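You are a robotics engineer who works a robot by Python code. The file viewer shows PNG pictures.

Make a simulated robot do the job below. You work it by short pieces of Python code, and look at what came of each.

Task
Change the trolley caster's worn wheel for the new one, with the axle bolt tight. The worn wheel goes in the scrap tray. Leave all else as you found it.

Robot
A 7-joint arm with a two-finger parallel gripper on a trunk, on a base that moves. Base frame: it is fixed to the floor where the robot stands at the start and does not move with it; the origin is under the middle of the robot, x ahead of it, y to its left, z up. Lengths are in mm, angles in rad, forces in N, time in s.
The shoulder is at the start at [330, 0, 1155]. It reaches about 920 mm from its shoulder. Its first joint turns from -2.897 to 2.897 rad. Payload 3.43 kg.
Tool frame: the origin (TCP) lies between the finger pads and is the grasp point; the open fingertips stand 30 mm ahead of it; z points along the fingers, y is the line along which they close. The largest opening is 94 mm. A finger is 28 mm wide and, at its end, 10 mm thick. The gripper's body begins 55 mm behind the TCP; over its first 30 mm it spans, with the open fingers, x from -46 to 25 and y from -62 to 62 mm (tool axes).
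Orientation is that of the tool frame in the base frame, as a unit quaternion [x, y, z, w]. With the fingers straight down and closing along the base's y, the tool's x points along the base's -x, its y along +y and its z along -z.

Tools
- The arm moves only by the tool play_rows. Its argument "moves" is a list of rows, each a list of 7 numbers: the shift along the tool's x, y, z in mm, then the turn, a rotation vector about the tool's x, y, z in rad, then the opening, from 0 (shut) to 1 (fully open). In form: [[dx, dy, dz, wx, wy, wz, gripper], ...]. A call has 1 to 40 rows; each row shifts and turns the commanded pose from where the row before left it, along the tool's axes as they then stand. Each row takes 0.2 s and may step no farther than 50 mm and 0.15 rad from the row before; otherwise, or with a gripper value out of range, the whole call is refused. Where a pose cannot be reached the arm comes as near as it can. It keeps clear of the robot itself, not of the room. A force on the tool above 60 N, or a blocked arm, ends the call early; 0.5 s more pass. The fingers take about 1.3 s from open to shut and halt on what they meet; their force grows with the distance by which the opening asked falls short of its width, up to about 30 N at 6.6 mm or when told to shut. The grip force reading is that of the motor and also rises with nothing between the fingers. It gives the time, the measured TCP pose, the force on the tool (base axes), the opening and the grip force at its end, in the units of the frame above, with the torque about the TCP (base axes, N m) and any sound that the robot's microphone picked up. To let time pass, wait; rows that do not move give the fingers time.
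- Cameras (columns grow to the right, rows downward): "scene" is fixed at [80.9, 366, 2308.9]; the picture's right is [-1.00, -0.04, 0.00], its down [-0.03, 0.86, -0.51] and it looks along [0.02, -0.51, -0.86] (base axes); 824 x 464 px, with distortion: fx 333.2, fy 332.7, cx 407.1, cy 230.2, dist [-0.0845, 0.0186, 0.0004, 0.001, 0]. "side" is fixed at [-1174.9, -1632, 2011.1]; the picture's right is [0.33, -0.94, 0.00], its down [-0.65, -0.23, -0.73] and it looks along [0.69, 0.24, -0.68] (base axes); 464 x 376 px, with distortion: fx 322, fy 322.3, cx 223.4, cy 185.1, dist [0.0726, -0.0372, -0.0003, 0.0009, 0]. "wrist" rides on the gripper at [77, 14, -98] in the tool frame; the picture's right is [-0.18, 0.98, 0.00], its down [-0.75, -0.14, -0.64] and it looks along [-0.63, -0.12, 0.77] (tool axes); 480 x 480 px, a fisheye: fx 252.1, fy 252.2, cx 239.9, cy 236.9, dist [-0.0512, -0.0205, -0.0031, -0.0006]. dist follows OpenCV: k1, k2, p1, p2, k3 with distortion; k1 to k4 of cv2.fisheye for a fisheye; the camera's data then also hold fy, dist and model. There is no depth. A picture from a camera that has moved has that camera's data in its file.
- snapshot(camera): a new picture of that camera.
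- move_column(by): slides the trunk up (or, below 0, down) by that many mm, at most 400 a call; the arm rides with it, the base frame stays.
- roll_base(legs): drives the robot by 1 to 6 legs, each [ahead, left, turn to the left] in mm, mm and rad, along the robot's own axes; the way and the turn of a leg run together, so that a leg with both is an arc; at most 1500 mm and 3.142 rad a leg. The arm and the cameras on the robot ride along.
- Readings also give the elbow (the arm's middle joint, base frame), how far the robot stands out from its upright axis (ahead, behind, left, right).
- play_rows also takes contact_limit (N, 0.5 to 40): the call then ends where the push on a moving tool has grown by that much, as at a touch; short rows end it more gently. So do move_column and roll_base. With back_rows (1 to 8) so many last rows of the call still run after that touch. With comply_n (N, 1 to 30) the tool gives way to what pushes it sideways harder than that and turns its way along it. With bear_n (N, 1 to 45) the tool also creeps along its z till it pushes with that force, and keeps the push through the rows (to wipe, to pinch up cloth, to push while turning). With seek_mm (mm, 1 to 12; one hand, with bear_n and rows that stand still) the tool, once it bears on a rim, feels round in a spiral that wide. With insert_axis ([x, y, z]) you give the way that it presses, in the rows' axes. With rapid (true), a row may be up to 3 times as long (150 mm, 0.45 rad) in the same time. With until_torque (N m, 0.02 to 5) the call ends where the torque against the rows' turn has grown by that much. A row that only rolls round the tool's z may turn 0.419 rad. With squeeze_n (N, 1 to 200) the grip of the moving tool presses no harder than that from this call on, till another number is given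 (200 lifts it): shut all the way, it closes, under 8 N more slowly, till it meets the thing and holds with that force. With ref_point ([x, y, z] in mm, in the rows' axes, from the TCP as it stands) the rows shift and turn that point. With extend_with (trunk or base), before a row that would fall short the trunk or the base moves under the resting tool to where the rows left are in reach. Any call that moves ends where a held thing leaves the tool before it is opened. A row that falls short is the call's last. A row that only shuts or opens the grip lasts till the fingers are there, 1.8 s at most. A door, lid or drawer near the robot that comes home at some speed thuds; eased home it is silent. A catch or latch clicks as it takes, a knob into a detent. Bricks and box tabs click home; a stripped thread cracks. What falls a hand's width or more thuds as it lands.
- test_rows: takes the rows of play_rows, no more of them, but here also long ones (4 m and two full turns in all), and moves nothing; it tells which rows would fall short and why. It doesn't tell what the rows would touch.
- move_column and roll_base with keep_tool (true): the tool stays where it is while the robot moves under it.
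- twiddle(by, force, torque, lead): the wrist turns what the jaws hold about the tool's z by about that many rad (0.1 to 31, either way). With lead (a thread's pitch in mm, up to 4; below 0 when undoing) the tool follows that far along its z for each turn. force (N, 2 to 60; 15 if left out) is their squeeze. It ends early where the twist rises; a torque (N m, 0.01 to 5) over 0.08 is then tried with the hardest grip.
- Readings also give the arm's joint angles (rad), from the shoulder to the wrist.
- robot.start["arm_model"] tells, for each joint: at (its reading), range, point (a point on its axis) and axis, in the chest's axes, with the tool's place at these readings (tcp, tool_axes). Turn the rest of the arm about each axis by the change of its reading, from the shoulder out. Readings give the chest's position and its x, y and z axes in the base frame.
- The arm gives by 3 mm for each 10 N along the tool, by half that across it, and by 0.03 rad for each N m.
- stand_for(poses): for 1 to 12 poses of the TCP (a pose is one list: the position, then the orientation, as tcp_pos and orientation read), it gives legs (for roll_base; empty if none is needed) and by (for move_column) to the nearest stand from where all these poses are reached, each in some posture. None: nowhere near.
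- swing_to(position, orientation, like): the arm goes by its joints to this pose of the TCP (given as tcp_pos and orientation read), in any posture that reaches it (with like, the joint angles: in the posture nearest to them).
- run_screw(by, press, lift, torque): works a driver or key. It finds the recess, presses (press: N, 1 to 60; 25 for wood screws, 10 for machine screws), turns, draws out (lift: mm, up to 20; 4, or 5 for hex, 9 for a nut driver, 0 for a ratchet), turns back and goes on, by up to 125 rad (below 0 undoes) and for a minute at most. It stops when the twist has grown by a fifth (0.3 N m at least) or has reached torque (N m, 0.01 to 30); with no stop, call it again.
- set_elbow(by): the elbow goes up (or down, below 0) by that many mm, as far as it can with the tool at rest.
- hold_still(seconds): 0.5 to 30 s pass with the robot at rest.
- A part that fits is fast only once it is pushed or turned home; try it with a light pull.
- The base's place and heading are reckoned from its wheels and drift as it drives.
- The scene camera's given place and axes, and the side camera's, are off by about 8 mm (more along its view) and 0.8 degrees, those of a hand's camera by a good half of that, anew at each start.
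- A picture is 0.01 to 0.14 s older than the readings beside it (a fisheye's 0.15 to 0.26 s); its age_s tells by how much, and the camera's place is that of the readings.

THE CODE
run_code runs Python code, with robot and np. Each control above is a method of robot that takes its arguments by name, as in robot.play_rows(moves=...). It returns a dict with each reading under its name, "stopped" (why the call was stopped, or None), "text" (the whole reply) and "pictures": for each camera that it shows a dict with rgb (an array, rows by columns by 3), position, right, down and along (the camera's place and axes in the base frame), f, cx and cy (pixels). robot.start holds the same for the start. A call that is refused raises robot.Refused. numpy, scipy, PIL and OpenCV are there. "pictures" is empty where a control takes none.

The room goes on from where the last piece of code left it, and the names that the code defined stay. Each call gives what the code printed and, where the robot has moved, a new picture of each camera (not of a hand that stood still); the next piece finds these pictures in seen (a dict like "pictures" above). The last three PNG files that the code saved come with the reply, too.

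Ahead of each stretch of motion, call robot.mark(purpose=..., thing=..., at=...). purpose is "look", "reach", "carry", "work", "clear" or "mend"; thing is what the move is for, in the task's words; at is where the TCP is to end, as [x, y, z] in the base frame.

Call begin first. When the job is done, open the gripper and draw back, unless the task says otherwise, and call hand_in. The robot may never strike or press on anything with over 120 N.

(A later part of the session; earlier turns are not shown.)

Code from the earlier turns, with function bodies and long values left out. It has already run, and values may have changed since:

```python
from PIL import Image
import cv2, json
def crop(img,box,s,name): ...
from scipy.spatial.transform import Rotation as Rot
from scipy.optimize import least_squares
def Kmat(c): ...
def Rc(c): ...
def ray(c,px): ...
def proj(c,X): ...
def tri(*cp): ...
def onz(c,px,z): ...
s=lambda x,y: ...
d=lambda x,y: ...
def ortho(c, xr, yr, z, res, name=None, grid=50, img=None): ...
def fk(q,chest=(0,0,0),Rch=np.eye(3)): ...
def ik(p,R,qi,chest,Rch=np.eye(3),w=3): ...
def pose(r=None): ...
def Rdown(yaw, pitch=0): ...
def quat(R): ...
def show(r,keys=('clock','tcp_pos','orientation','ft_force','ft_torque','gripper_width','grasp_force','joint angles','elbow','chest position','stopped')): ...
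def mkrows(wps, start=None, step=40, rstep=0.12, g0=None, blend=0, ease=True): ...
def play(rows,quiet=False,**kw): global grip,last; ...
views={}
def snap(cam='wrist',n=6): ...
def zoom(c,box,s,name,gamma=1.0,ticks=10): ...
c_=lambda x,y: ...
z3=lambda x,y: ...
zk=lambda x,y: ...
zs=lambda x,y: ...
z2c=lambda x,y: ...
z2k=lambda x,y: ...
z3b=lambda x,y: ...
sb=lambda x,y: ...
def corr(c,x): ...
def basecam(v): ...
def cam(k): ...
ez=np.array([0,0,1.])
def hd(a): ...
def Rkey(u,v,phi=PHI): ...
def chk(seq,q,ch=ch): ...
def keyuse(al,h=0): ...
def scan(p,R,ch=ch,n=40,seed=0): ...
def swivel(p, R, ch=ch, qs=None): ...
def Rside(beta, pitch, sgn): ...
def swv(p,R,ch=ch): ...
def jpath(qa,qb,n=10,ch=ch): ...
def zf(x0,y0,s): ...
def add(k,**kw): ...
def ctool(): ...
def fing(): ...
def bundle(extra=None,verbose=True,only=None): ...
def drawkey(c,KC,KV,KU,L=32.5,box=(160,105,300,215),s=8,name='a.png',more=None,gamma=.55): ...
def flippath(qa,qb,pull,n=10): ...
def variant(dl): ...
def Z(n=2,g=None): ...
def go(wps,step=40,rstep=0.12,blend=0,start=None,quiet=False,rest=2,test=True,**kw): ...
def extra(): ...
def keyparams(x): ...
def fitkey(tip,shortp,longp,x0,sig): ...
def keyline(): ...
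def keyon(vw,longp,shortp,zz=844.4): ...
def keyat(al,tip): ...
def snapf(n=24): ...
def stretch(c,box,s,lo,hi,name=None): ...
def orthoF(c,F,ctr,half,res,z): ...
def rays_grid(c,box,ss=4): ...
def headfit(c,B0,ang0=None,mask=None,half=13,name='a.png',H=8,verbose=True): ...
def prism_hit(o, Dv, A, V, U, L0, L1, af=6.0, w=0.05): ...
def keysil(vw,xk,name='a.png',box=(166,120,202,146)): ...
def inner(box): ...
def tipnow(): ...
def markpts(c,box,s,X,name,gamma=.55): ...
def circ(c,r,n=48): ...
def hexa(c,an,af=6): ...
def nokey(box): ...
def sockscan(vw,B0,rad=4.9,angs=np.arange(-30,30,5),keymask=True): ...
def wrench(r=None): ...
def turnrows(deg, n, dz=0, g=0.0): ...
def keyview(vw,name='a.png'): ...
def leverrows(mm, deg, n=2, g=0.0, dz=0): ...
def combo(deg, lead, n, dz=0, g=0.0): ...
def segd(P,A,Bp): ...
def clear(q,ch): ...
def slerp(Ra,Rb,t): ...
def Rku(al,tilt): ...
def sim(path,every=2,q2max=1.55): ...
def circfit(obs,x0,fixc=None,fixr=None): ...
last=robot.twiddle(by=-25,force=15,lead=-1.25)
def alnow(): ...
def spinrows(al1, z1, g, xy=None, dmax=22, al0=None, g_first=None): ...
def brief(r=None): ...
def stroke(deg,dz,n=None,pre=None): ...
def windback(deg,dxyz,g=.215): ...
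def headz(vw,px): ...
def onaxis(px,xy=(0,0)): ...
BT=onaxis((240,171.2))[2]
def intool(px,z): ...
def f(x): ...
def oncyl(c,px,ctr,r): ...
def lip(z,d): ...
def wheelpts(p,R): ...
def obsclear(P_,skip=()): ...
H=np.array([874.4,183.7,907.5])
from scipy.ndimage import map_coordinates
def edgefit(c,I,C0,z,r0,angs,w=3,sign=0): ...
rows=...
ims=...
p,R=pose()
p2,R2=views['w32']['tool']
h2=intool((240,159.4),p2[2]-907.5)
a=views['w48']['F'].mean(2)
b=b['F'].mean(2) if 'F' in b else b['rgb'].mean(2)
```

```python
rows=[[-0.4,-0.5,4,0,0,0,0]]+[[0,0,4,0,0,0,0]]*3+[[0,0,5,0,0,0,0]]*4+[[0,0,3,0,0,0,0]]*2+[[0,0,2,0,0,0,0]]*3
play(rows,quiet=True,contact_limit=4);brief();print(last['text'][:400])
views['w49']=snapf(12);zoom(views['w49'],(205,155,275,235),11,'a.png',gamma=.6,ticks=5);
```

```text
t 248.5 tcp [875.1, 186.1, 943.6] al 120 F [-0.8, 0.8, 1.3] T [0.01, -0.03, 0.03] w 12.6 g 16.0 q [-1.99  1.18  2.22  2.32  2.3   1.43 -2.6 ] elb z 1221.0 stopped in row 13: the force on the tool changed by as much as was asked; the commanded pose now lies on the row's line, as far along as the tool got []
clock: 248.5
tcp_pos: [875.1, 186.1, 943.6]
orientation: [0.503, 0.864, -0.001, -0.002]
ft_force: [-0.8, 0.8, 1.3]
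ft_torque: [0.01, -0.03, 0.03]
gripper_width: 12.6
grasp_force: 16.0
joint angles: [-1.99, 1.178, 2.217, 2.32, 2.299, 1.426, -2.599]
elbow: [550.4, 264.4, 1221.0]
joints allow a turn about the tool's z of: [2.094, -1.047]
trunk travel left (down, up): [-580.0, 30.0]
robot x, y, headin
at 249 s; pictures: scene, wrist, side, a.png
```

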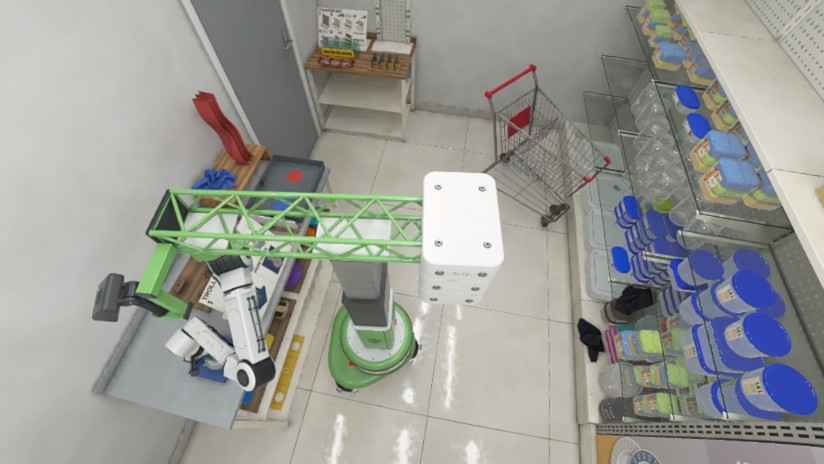

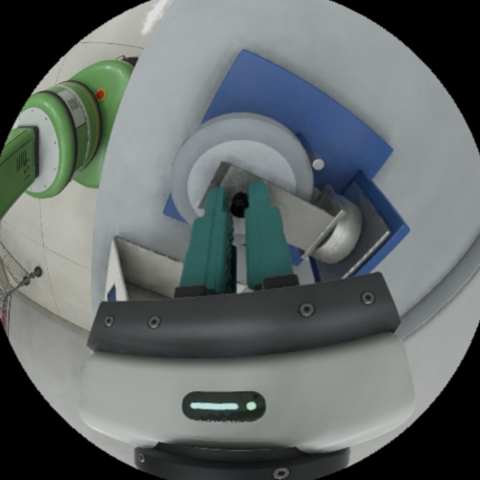

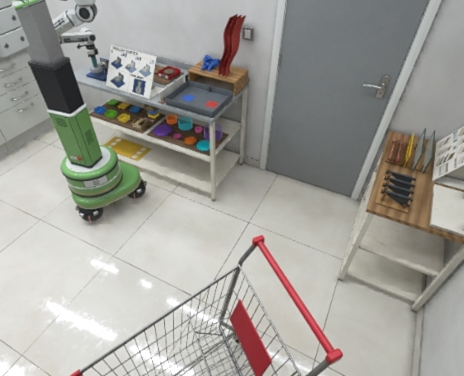

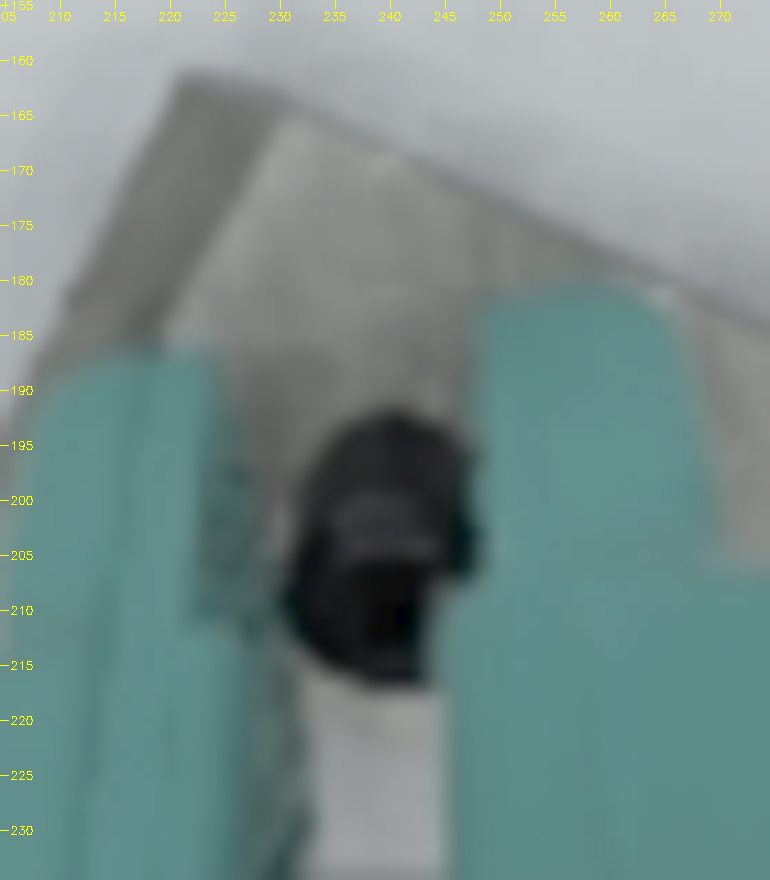

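```python
p,R=pose()
path=[(p,Rku(a,0)) for a in np.arange(120,-121,-20)]
sim(path,2)
rows=[[0,0,.13,0,0,float(np.radians(240/11)),0]]*11
print(robot.test_rows(moves=rows)['text'])
for a in (-30,-60,-90,-120): 
    Rr=Rku(a,0);pts=np.array([p+Rr@v for v in [[105,14,-98],[100,40,-110],[100,-15,-110],[90,14,-150],[0,65,-70],[0,-65,-70]]]);print(a,obsclear(pts,skip=('newwheel','bolt')))
```

```text
0 [875. 186. 944.] [-2.    1.18  2.21  2.31  2.29  1.42 -2.6 ] 0.0 elb [ 549.  260. 1223.] wr [ 875.  186. 1149.] [311, 129, 105, 113, 182, 138]
2 [875. 186. 944.] [-1.9   1.34  2.29  2.32  2.26  1.25 -2.02] 0.0 elb [ 573.  288. 1275.] wr [ 875.  186. 1149.] [315, 129, 105, 113, 181, 138]
4 [875. 186. 944.] [-1.79  1.48  2.38  2.32  2.26  1.08 -1.44] 0.0 elb [ 606.  307. 1324.] wr [ 875.  186. 1149.] [315, 129, 105, 113, 163, 138]
6 [875. 186. 944.] [-1.72  1.55  2.44  2.32  2.26  0.99 -0.82] 0.0 elb [ 628.  313. 1350.] wr [ 875.  186. 1149.] [315, 129, 105, 113, 136, 138]
8 [875. 186. 944.] [-1.72  1.55  2.44  2.32  2.26  0.99 -0.12] 0.0 elb [ 628.  313. 1350.] wr [ 875.  186. 1149.] [315, 129, 105, 113, 90, 138]
10 [875. 186. 944.] [-1.72  1.55  2.44  2.32  2.26  0.99  0.58] 0.0 elb [ 628.  313. 1350.] wr [ 875.  186. 1149.] [315, 129, 105, 113, 64, 138]
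12 [875. 186. 944.] [-1.72  1.55  2.44  2.32  2.26  0.99  1.28] 0.0 elb [ 628.  313. 1350.] wr [ 875.  186. 1149.] [315, 129, 105, 113, 90, 138]
every row is in reach
-30 {'upright': 96, 'fork': 96, 'card': 101}
-60 {'upright': 86, 'fork': 96, 'card': 65}
-90 {'upright': 85, 'fork': 96, 'card': 66}
-120 {'upright': 85, 'fork': 96, 'card': 86}
at 249 s; pictures: scene, wrist, side
```

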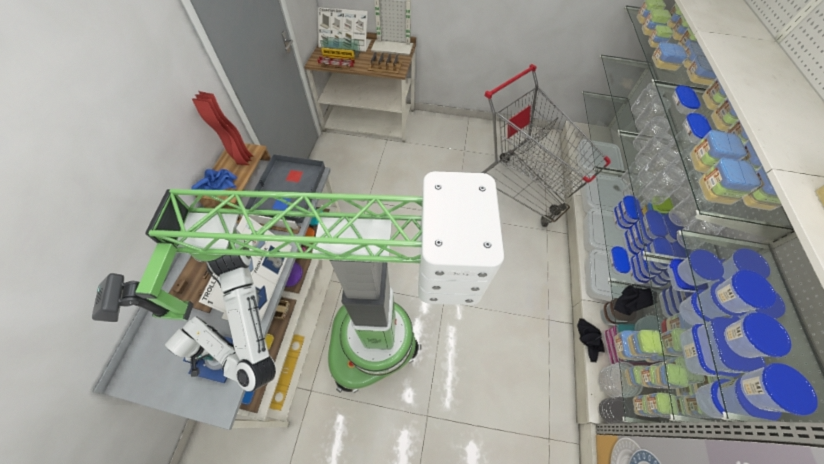

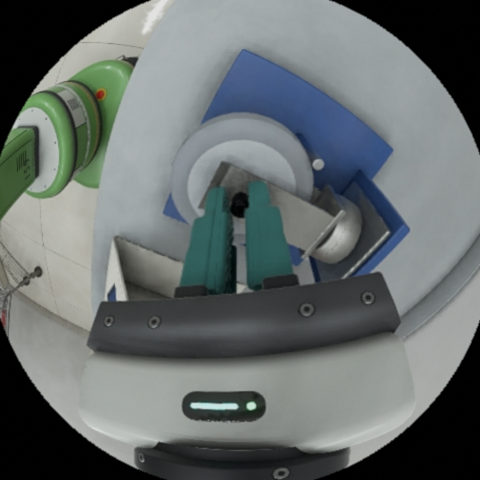

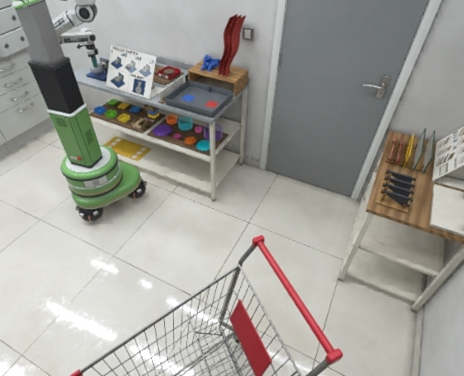

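```python
robot.mark(purpose='work',thing='axle bolt',at=[874.6,184.5,942.5])
st=float(np.radians(240/11))
rows=[[0,0,.7,0,0,st*.5,0]]+[[0,0,.085,0,0,st*1.05,0]]*10+Z(2,0.0)
play(rows,quiet=True,until_torque=0.15);brief()
views['w50']=snapf(12);zoom(views['w50'],(205,155,275,235),11,'a.png',gamma=.6,ticks=5);
```

```text
t 251.2 tcp [874.7, 184.8, 943.9] al -121 F [0.12, -3.59, 0.5] T [-0.09, -0.03, 0.02] w 12.6 g 15.6 q [-1.78  1.47  2.39  2.32  2.26  1.08  1.36] elb z 1326.5  []
at 251 s; pictures: scene, wrist, side, a.png
```

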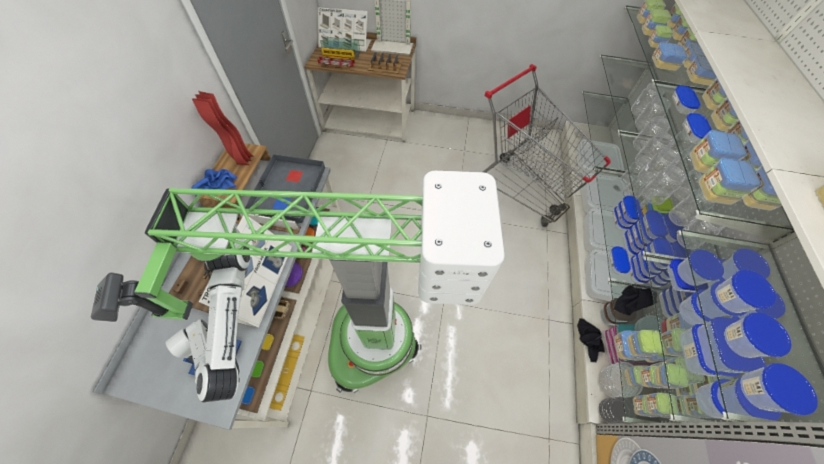

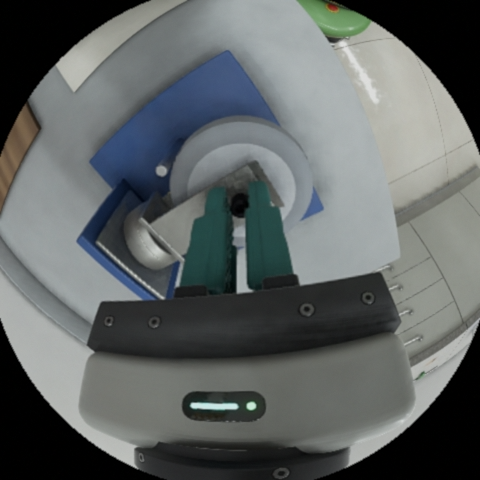

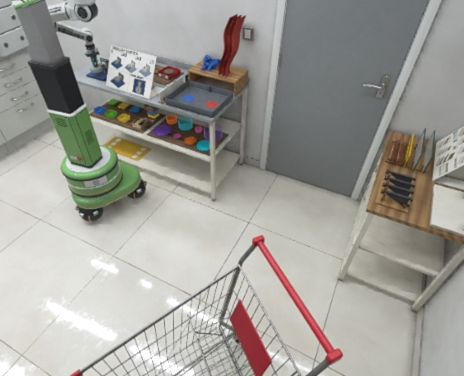

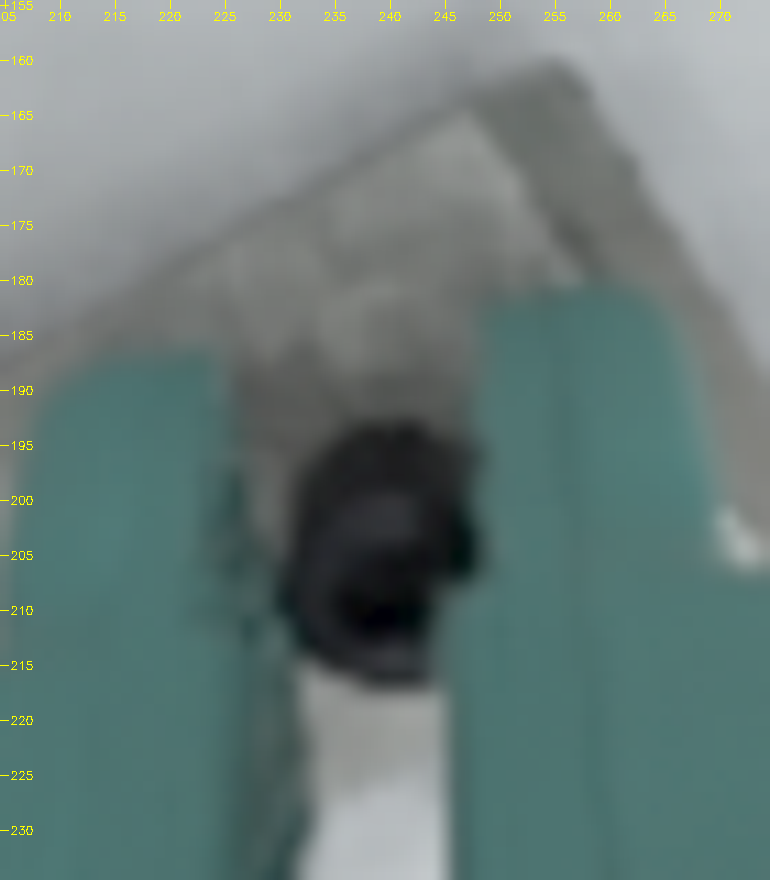

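```python
def wind(deg,dxyz,g=.215,n=None):
    # open and roll back anticlockwise by deg
    p,R=pose();n=n or int(np.ceil(deg/23.5));rows=[[0,0,0,0,0,0,g]];Rr=R;a=-np.radians(deg)/n
    for i in range(n):
        rows.append([float(x) for x in np.r_[Rr.T@np.array(dxyz)/n,0,0,a,g]]);Rr=Rr@Rot.from_rotvec([0,0,a]).as_matrix()
    return play(rows,quiet=True)
def screw(deg,dz,ut=.12,n=None,tail=2):
    n=n or int(np.ceil(deg/23));rows=[[0,0,0,0,0,0,0.0]]+[[0,0,float(dz/n),0,0,float(np.radians(deg)/n),0.0]]*n+Z(tail,0.0)
    return play(rows,quiet=True,until_torque=ut,squeeze_n=20)
wind(235,[0,-.7,0]);brief()
screw(240,1.1);brief()
play([[0,0,-1.5,0,0,0,0]]+Z(3,0.0),quiet=True);brief()
```

```text
t 254.7 tcp [875.9, 186.0, 943.0] al 115 F [-0.1, -0.4, -0.1] T [0.02, -0.03, 0.04] w 20.5 g 0.0 q [-2.18  0.85  2.11  2.29  2.44  1.72 -2.26] elb z 1126.1  []
t 258.0 tcp [875.4, 184.4, 940.2] al -125 F [0.36, -1.82, -0.04] T [-0.03, -0.03, -0.01] w 12.0 g 18.2 q [-1.78  1.46  2.39  2.31  2.26  1.09  1.44] elb z 1322.3  []
t 259.6 tcp [875.6, 183.5, 941.4] al -125 F [0.45, -0.76, -0.98] T [0.01, -0.01, 0.02] w 12.4 g 19.4 q [-1.78  1.46  2.39  2.32  2.26  1.09  1.44] elb z 1322.3  []
at 260 s; pictures: scene, wrist, side
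```

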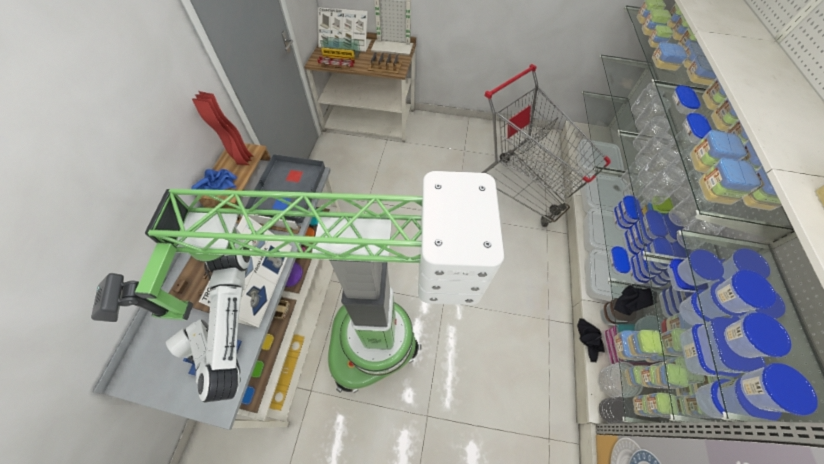

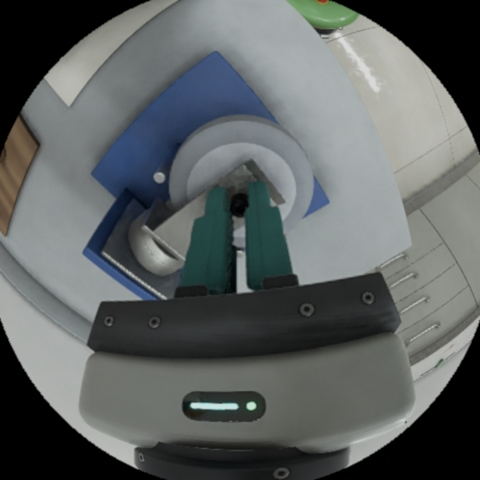

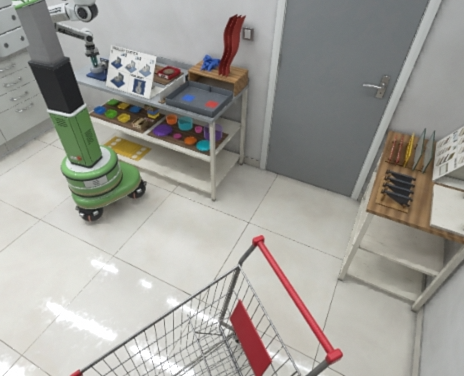

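```python
views['w51']=snapf(20)
ks=['w48','w49','w50','w51']
ims=[cv2.putText(zoom(views[k],(222,185,258,225),14,None,gamma=.45,ticks=5),k,(55,60),0,.7,(255,255,0),2) for k in ks]
Image.fromarray(np.hstack(ims)).save('a.png')
ims=[cv2.putText(zoom(views[k],(120,70,360,280),4,None,gamma=.8,ticks=10),k,(55,60),0,.7,(255,255,0),2) for k in ['w50','w51']]
Image.fromarray(np.hstack(ims)).save('b.png')
for k in views:
    if 'tool' in views[k] and int(k[1:])>=22 and int(k[1:])<33:
        pp_,RR=views[k]['tool'];print(k,pp_,round(np.degrees(np.arctan2(RR[1,0],RR[0,0]))))
```

```text
w22 [832.5 153.9 952.2] 56
w23 [831.7 152.5 983.8] 56
w24 [1033.  -220.   862.9] -13
w25 [1029.8 -232.2  885.9] -13
w26 [873.5 182.3 969.1] 30
w27 [874.1 185.3 946.7] 161
w28 [874.2 185.4 946.4] 161
w29 [874.9 183.5 943.8] -30
w30 [876.2 182.2 946.6] 121
w31 [874.3 183.4 947.8] 120
w32 [ 874.7  183.4 1005.7] 120
at 260 s; pictures: b.png
```

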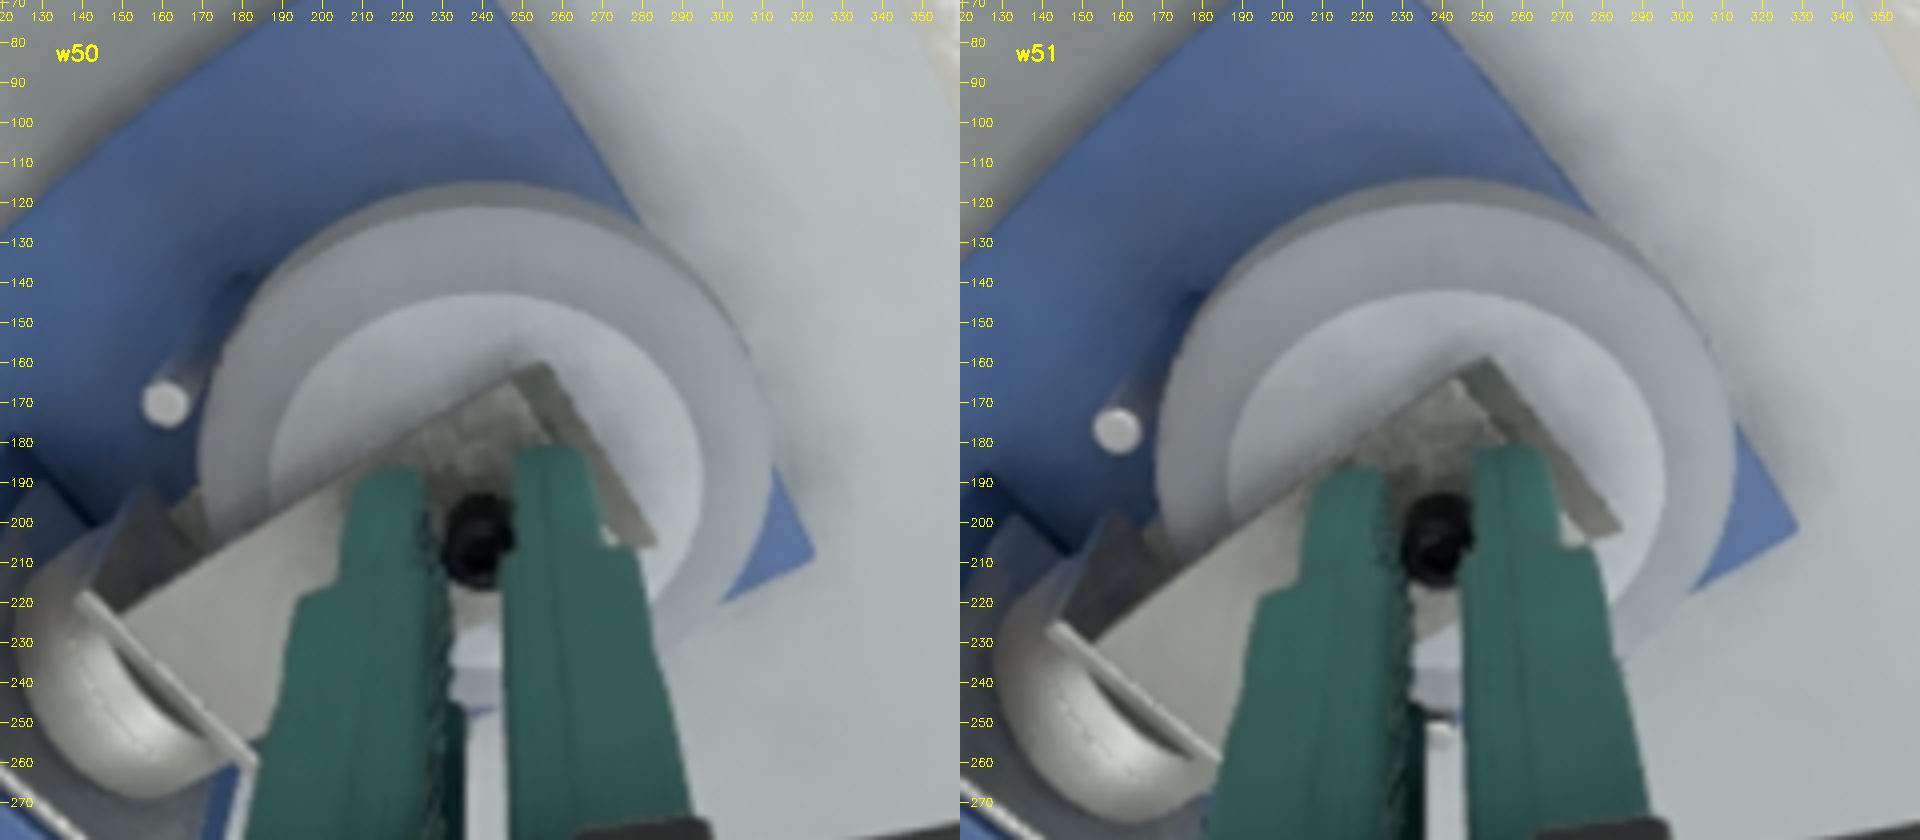

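```python
def hubfit(vw,z0=40.):
    ct=ctool();I=views[vw]['F'].mean(2);x=np.array([0,0,z0])
    for it in range(2):
        pts=[]
        for a in np.arange(-100,101,4):
            rr=np.linspace(33,38,81);X=np.array([[x[0],x[1],x[2]]])+rr[:,None]*hd(a)[None];uv=proj(ct,X)
            v=map_coordinates(I,uv[:,::-1].T,order=3);g=-np.gradient(v);i=np.argmax(g)
            if g[i]>.3 and v[0]>130 and 5<i<75: pts.append(uv[i])
        def f(y): return np.array([np.linalg.norm(intool(p_,y[2])[:2]-y[:2])-35.41 for p_ in pts])
        r=least_squares(f,x,loss='cauchy',f_scale=.15);x=r.x
    return x,len(pts),np.median(np.abs(r.fun))
def headedge(vw):
    I=views[vw]['F'].mean(2);col=I[210:224,237:241].mean(1);lo,hi=col[:4].mean(),col[-3:].mean();i=np.argmax(col>(lo+hi)/2)
    y1=210+i-1+((lo+hi)/2-col[i-1])/(col[i]-col[i-1]);return y1
for k in ['w49','w50','w51']:
    x,n,e=hubfit(k);y1=headedge(k);q_=onaxis((239.3,y1),(x[0]-6.5,x[1]));q0=onaxis((239.3,y1),(-6.5,0))
    print(k,x.round(2),n,round(e,2),'tcp z',round(902+x[2],1),views[k]['tool'][0][2],'edge',round(y1,2),'head top',round(902+x[2]-q_[2],2),round(902+x[2]-q0[2],2))
```

```text
w49 [ 0.84  0.81 41.72] 48 0.08 tcp z 943.7 943.6 edge 217.35 head top 922.21 920.84
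w50 [-1.05  0.38 40.96] 36 0.07 tcp z 943.0 943.9 edge 217.26 head top 918.65 919.99
w51 [-0.13  0.49 39.3 ] 40 0.08 tcp z 941.3 941.4 edge 216.92 head top 917.92 917.98
at 260 s; pictures: none, as the robot has not moved
```

```python
wind(215,[0,-.3,.6]);brief()
t=robot.test_rows(moves=[[0,0,.08,0,0,float(np.radians(240/11)),0]]*11)['text'];print(t)
screw(240 if t.startswith('every') else 210,.95,tail=3);brief()
views['w52']=snapf(16)
def headtop(k):
    x,n,e=hubfit(k);y1=headedge(k);q_=onaxis((239.3,y1),(x[0]-6.5,x[1]));q0=onaxis((239.3,y1),(-6.5,0))
    print(k,x.round(2),n,round(e,2),'tcp z',round(902+x[2],1),views[k]['tool'][0][2],'edge',round(y1,2),'head top',round(902+x[2]-q_[2],2),round(902+x[2]-q0[2],2))
headtop('w52')
```

```text
t 263.5 tcp [874.8, 184.9, 945.9] al 90 F [-0.5, 0.6, 0.1] T [0.01, -0.03, -0.01] w 20.1 g 0.0 q [-2.16  0.89  2.12  2.3   2.41  1.7  -1.85] elb z 1138.9  []
every row is in reach
t 267.5 tcp [875.7, 184.3, 943.5] al -150 F [-0.05, -2.29, 1.09] T [-0.04, 0.0, 0.03] w 11.1 g 17.6 q [-1.77  1.48  2.4   2.31  2.27  1.06  1.86] elb z 1327.7  []
w52 [-0.09  0.96 41.71] 44 0.08 tcp z 943.7 943.5 edge 214.58 head top 918.05 917.93
at 268 s; pictures: scene, wrist, side
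```

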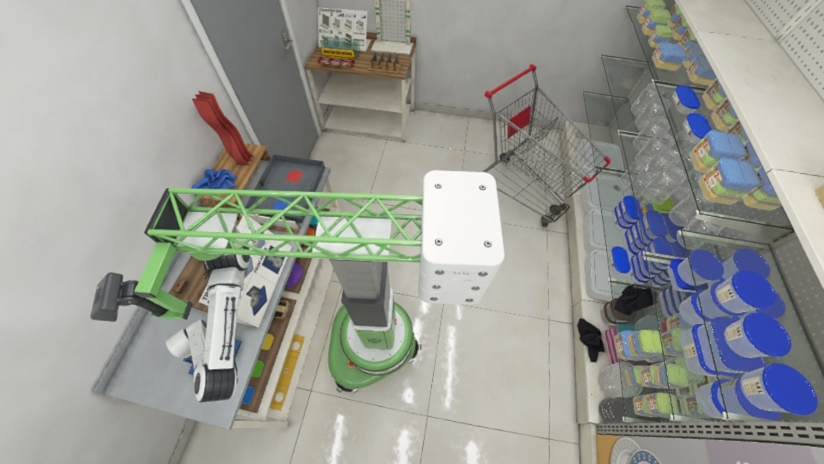

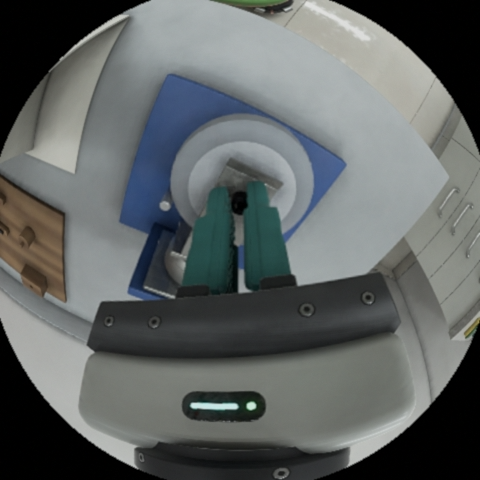

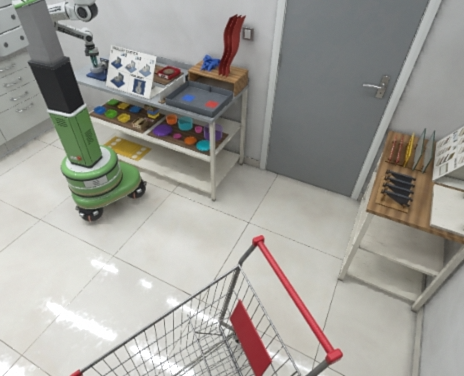

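```python
wind(240,[0,-.3,-1.3]);brief()
screw(240,.9,tail=3);brief()
views['w53']=snapf(16);headtop('w53')
```

```text
t 270.8 tcp [875.6, 183.8, 941.8] al 90 F [0.5, -0.4, 0.3] T [-0.01, -0.03, 0.0] w 19.6 g 0.0 q [-2.17  0.87  2.12  2.3   2.42  1.7  -1.84] elb z 1131.7  []
t 274.5 tcp [875.7, 184.4, 941.6] al -150 F [-0.19, -0.28, 1.07] T [0.04, 0.0, 0.0] w 10.8 g 20.5 q [-1.76  1.49  2.4   2.32  2.26  1.07  1.86] elb z 1326.8  []
w53 [ 0.21  0.85 39.52] 45 0.06 tcp z 941.5 941.6 edge 215.02 head top 916.72 916.2
at 275 s; pictures: scene, wrist, side
```

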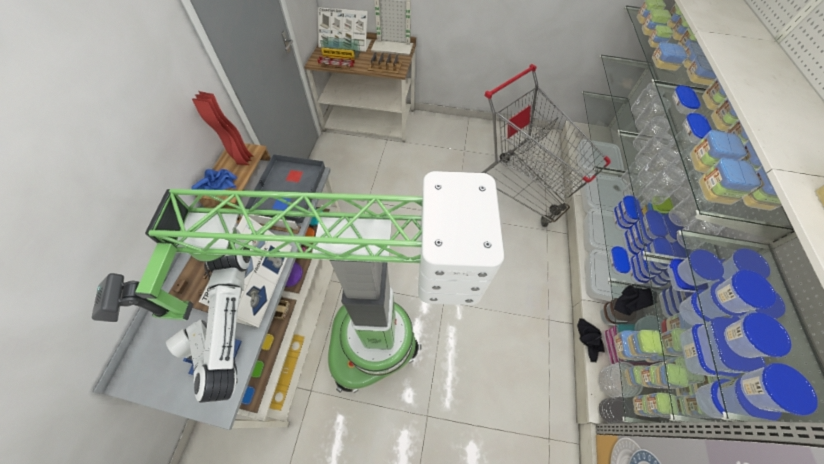

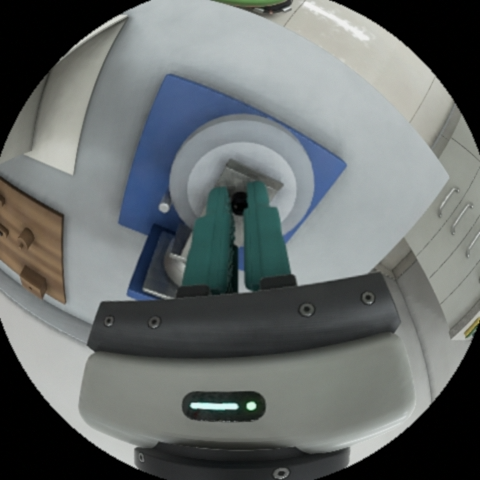

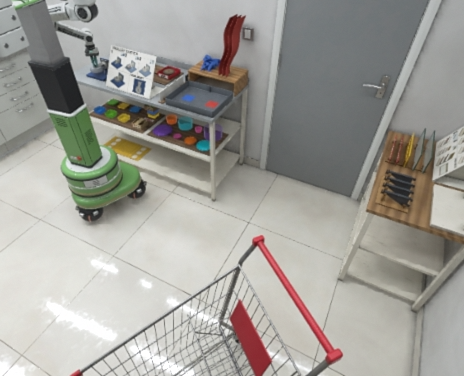

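```python
wind(240,[0,0,-.2]);brief()
screw(240,.8,ut=.08,tail=3);brief()
views['w54']=snapf(16);headtop('w54')
zoom(views['w54'],(215,175,265,230),16,'a.png',gamma=.5,ticks=5);
```

```text
t 277.8 tcp [874.1, 184.4, 941.6] al 90 F [0.4, 0.7, 0.0] T [-0.03, 0.0, -0.01] w 19.7 g 0.0 q [-2.18  0.86  2.12  2.29  2.43  1.71 -1.83] elb z 1130.1  []
t 281.7 tcp [874.5, 184.0, 940.3] al -151 F [-0.99, -1.08, 3.65] T [0.01, 0.0, 0.01] w 10.8 g 18.9 q [-1.77  1.47  2.4   2.31  2.27  1.07  1.87] elb z 1321.6  []
w54 [ 0.22  0.86 38.98] 44 0.06 tcp z 941.0 940.3 edge 215.03 head top 916.2 915.68
at 282 s; pictures: scene, wrist, side, a.png
```

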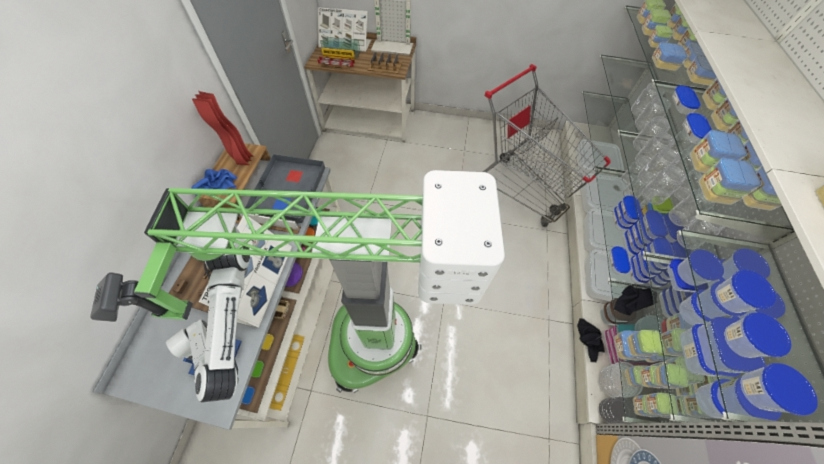

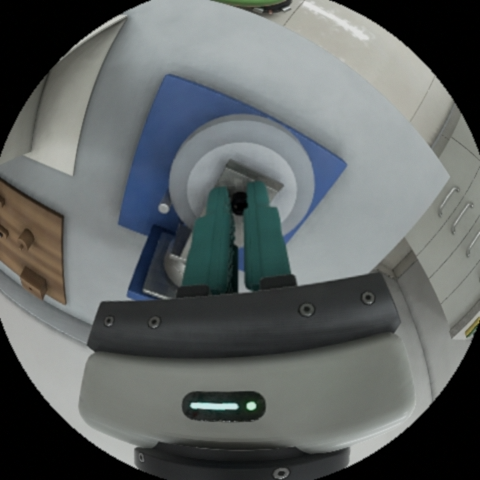

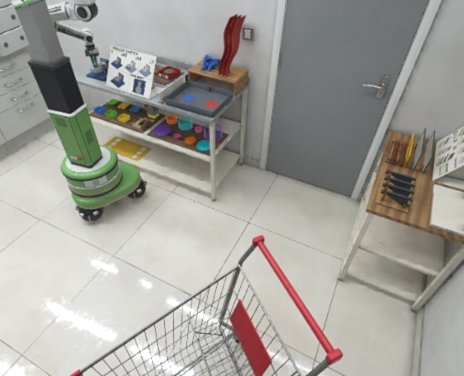

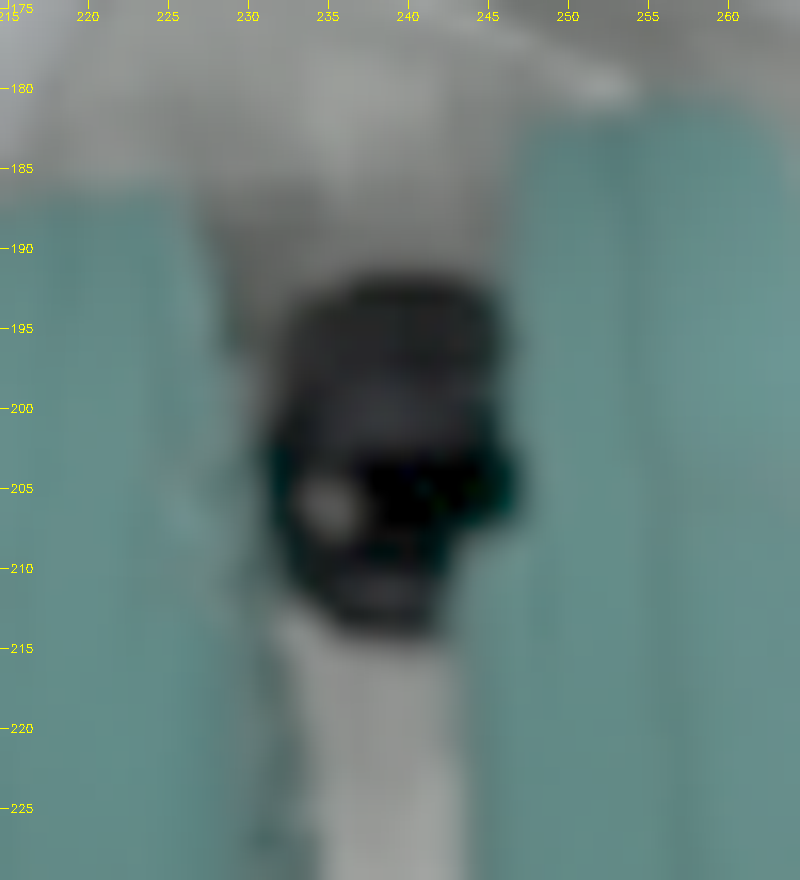

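```python
wind(240,[0,0,.5]);brief()
screw(240,.7,ut=.08,tail=3);brief()
views['w55']=snapf(16);headtop('w55')
zoom(views['w55'],(215,175,265,230),16,'a.png',gamma=.5,ticks=5);
```

```text
t 285.4 tcp [874.1, 184.0, 941.1] al 90 F [0.8, -0.4, 0.0] T [0.01, -0.02, -0.01] w 19.4 g 0.0 q [-2.18  0.84  2.12  2.28  2.44  1.71 -1.81] elb z 1128.8  []
t 289.3 tcp [876.0, 184.0, 939.3] al -141 F [-0.3, -0.4, 1.1] T [-0.06, 0.0, 0.04] w 12.0 g 17.2 q [-1.78  1.46  2.4   2.31  2.27  1.09  1.72] elb z 1317.6 stopped in row 13: the torque grew by the amount asked; the commanded pose is now the measured one []
w55 [ 0.72  0.8  36.92] 44 0.06 tcp z 938.9 939.3 edge 215.25 head top 915.06 913.85
at 289 s; pictures: scene, wrist, side, a.png
```

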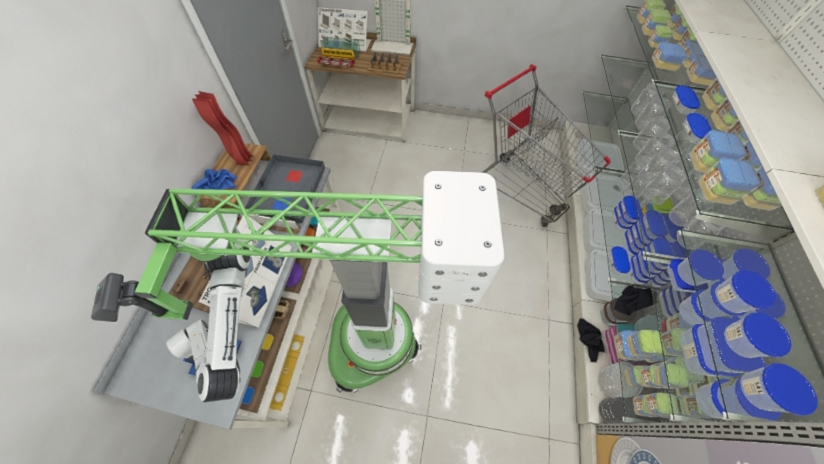

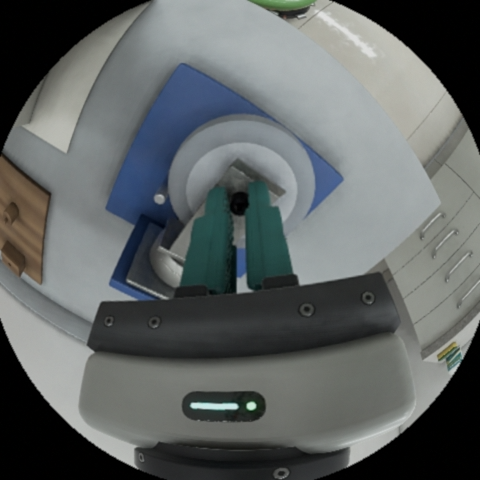

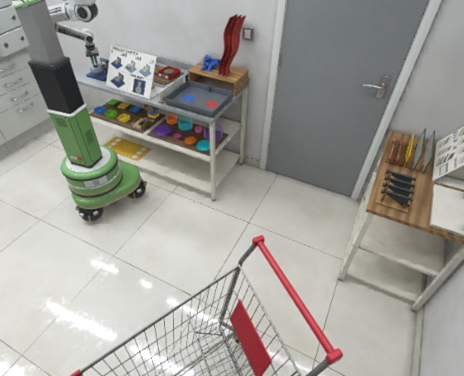

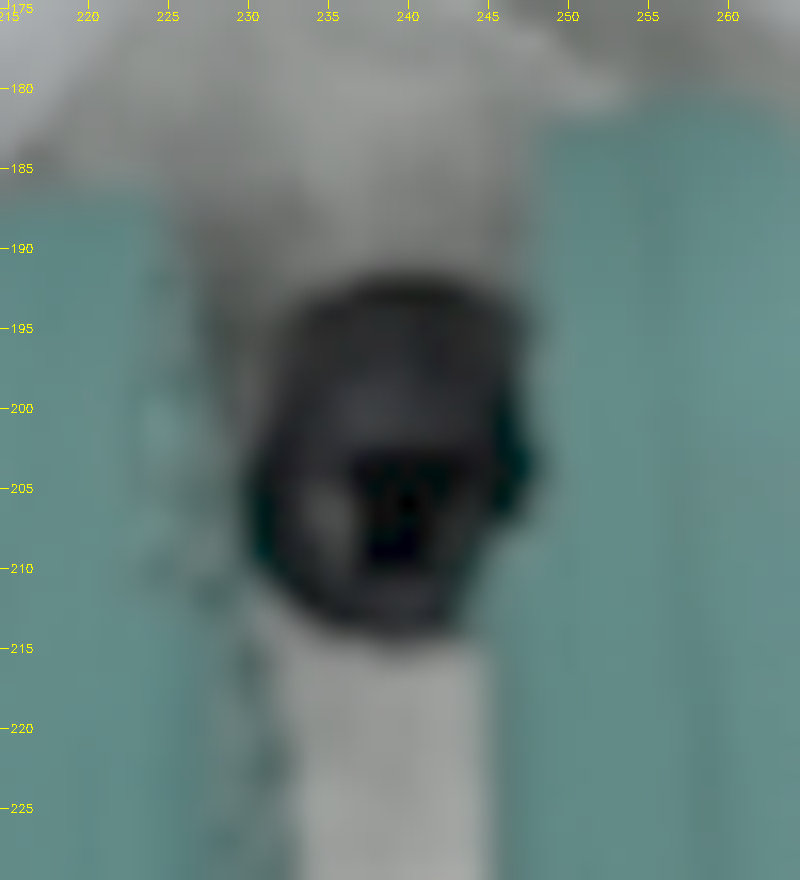

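```python
play([[0,0,-.1,0,0,.07,0]]*5+Z(2,0.0),quiet=True,until_torque=.25);brief()
views['w56']=snapf(16);headtop('w56')
ims=[cv2.putText(zoom(views[k],(222,185,258,225),18,None,gamma=.45,ticks=5),k,(55,60),0,.7,(255,255,0),2) for k in ['w55','w56']]
Image.fromarray(np.hstack(ims)).save('a.png')
```

```text
t 290.8 tcp [876.2, 183.7, 939.6] al -161 F [2.11, -0.53, -0.01] T [-0.04, -0.07, 0.05] w 12.3 g 17.6 q [-1.78  1.45  2.4   2.3   2.29  1.09  2.06] elb z 1317.6  []
w56 [ 1.12  0.95 36.94] 47 0.06 tcp z 938.9 939.6 edge 214.89 head top 915.32 913.49
at 291 s; pictures: scene, wrist, side, a.png
```

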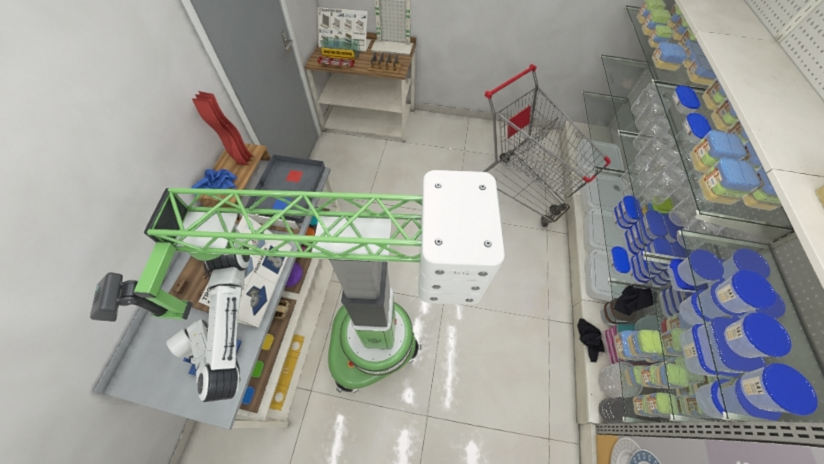

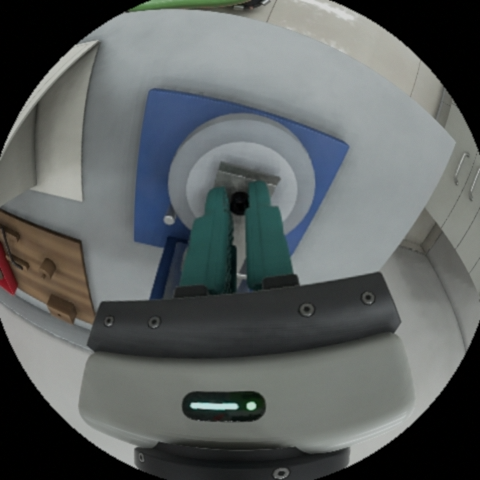

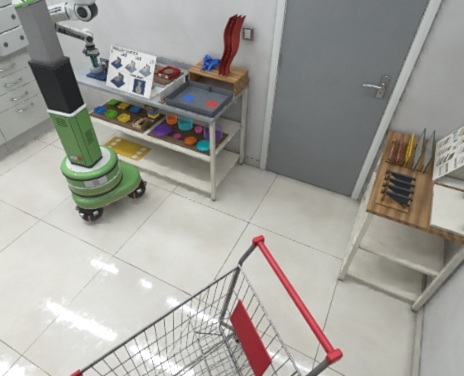

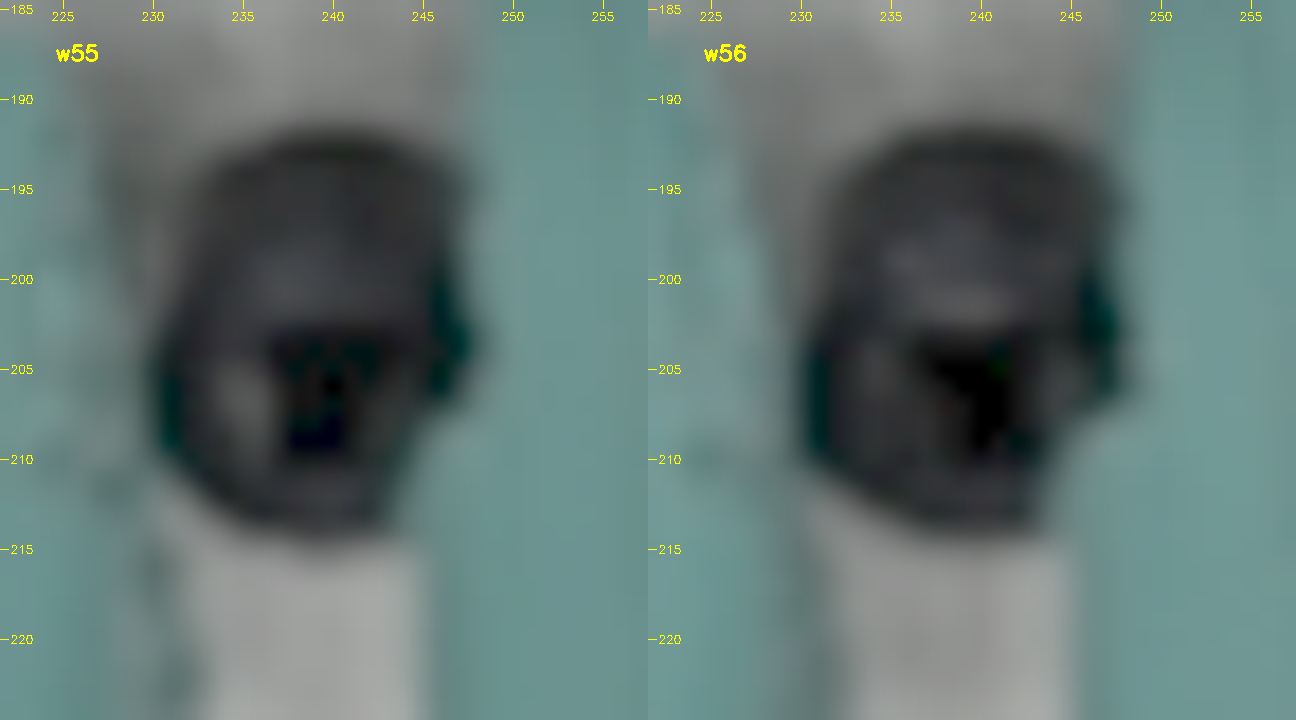

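```python
def topview(vw,zt,xy,half=8,s=40,lo=0,hi=30):
    ct=ctool();g=np.linspace(-half,half,2*half*s//4);Y,X=np.meshgrid(g,-g);P=np.stack([X+xy[0],Y+xy[1],np.full_like(X,zt)],-1).reshape(-1,3)
    uv=proj(ct,P);I=views[vw]['F'][...,0]*.5+views[vw]['F'][...,2]*.5
    v=map_coordinates(I,uv[:,::-1].T,order=3).reshape(X.shape);v=np.clip((v-lo)/(hi-lo),0,1)**.8
    return cv2.putText(cv2.resize((v*255).astype(np.uint8),None,fx=3,fy=3,interpolation=cv2.INTER_CUBIC),vw,(5,25),0,.8,255,2)
ims=[topview(k,z,(0,0)) for k,z in [('w52',25.7),('w53',25.2),('w54',25.2),('w55',25),('w56',25.3)]]
Image.fromarray(np.hstack(ims)).save('a.png')
```

```text
at 291 s; pictures: none, as the robot has not moved
```

```python
Image.fromarray(np.hstack(ims)).convert('RGB').save('c1.png');import os;print(os.path.abspath('c1.png'))
```

```text
/workdir/runs/start0/c1.png
at 291 s; pictures: none, as the robot has not moved
```

View /workdir/runs/start0/c1.png

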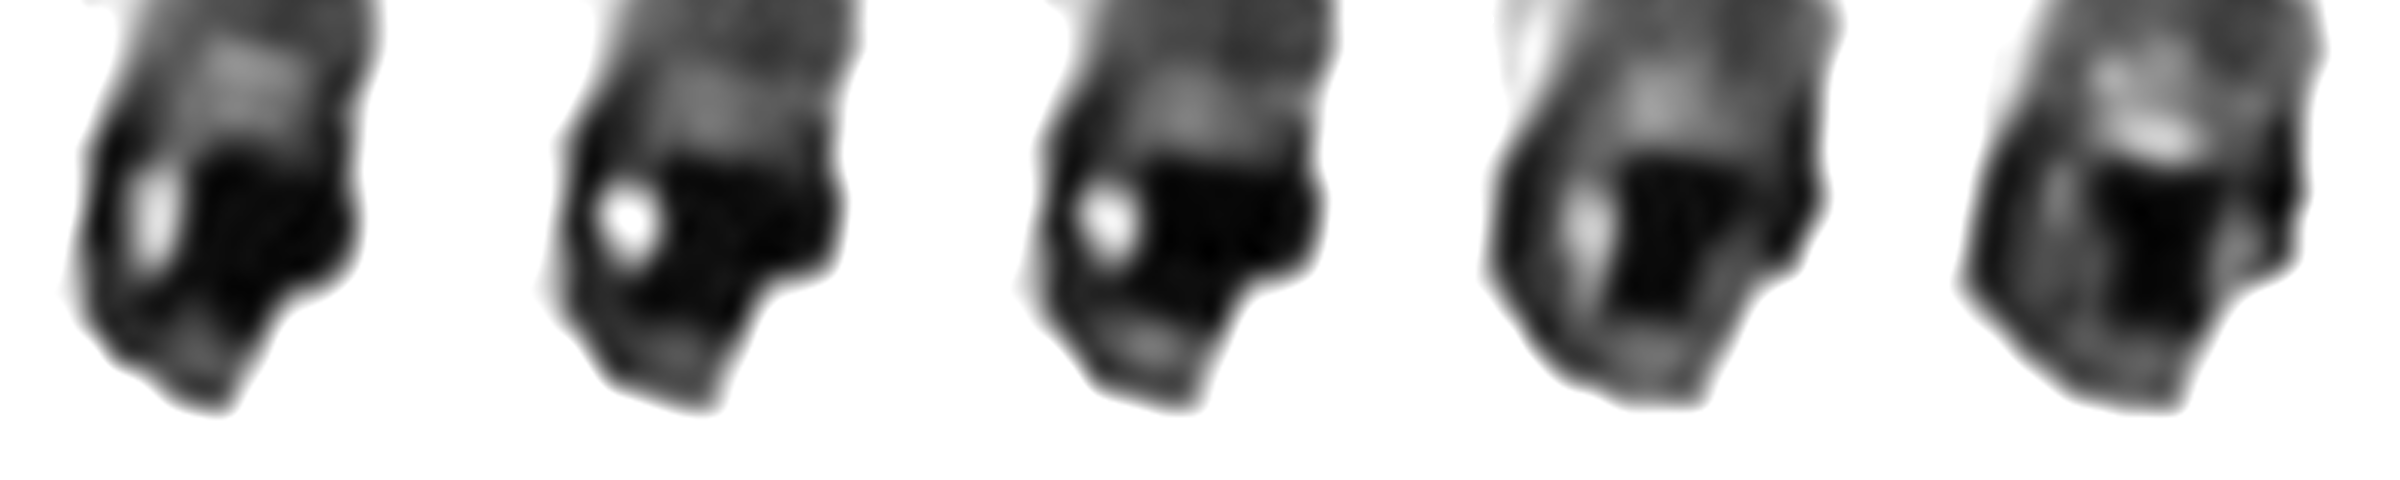

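```python
wind(240,[-1,0,1.2]);brief()
views['w57']=snapf(20);headtop('w57')
screw(230,.3,ut=.1,n=14,tail=2);brief()
views['w58']=snapf(20);headtop('w58')
ims=[cv2.putText(zoom(views[k],(222,185,258,225),18,None,gamma=.45,ticks=5),k,(55,60),0,.7,(255,255,0),2) for k in ['w57','w58']]
Image.fromarray(np.hstack(ims)).save('a.png')
```

```text
t 294.3 tcp [875.7, 184.0, 940.9] al 79 F [-0.4, -0.2, -0.4] T [0.03, -0.03, -0.01] w 20.3 g 0.0 q [-2.18  0.86  2.13  2.29  2.44  1.7  -1.63] elb z 1129.8  []
w57 [ 1.65  1.18 38.93] 40 0.07 tcp z 940.9 940.9 edge 214.16 head top 917.33 914.69
t 296.5 tcp [874.2, 183.7, 940.2] al 44 F [-1.0, -2.3, 0.4] T [-0.01, 0.04, 0.1] w 11.5 g 15.0 q [-2.08  1.03  2.18  2.3   2.36  1.54 -1.16] elb z 1178.8 stopped in row 5: the torque grew by the amount asked; the commanded pose is now the measured one []
w58 [ 2.69  0.02 35.77] 32 0.09 tcp z 937.8 940.2 edge 214.9 head top 916.13 912.33
at 297 s; pictures: scene, wrist, side, a.png
```

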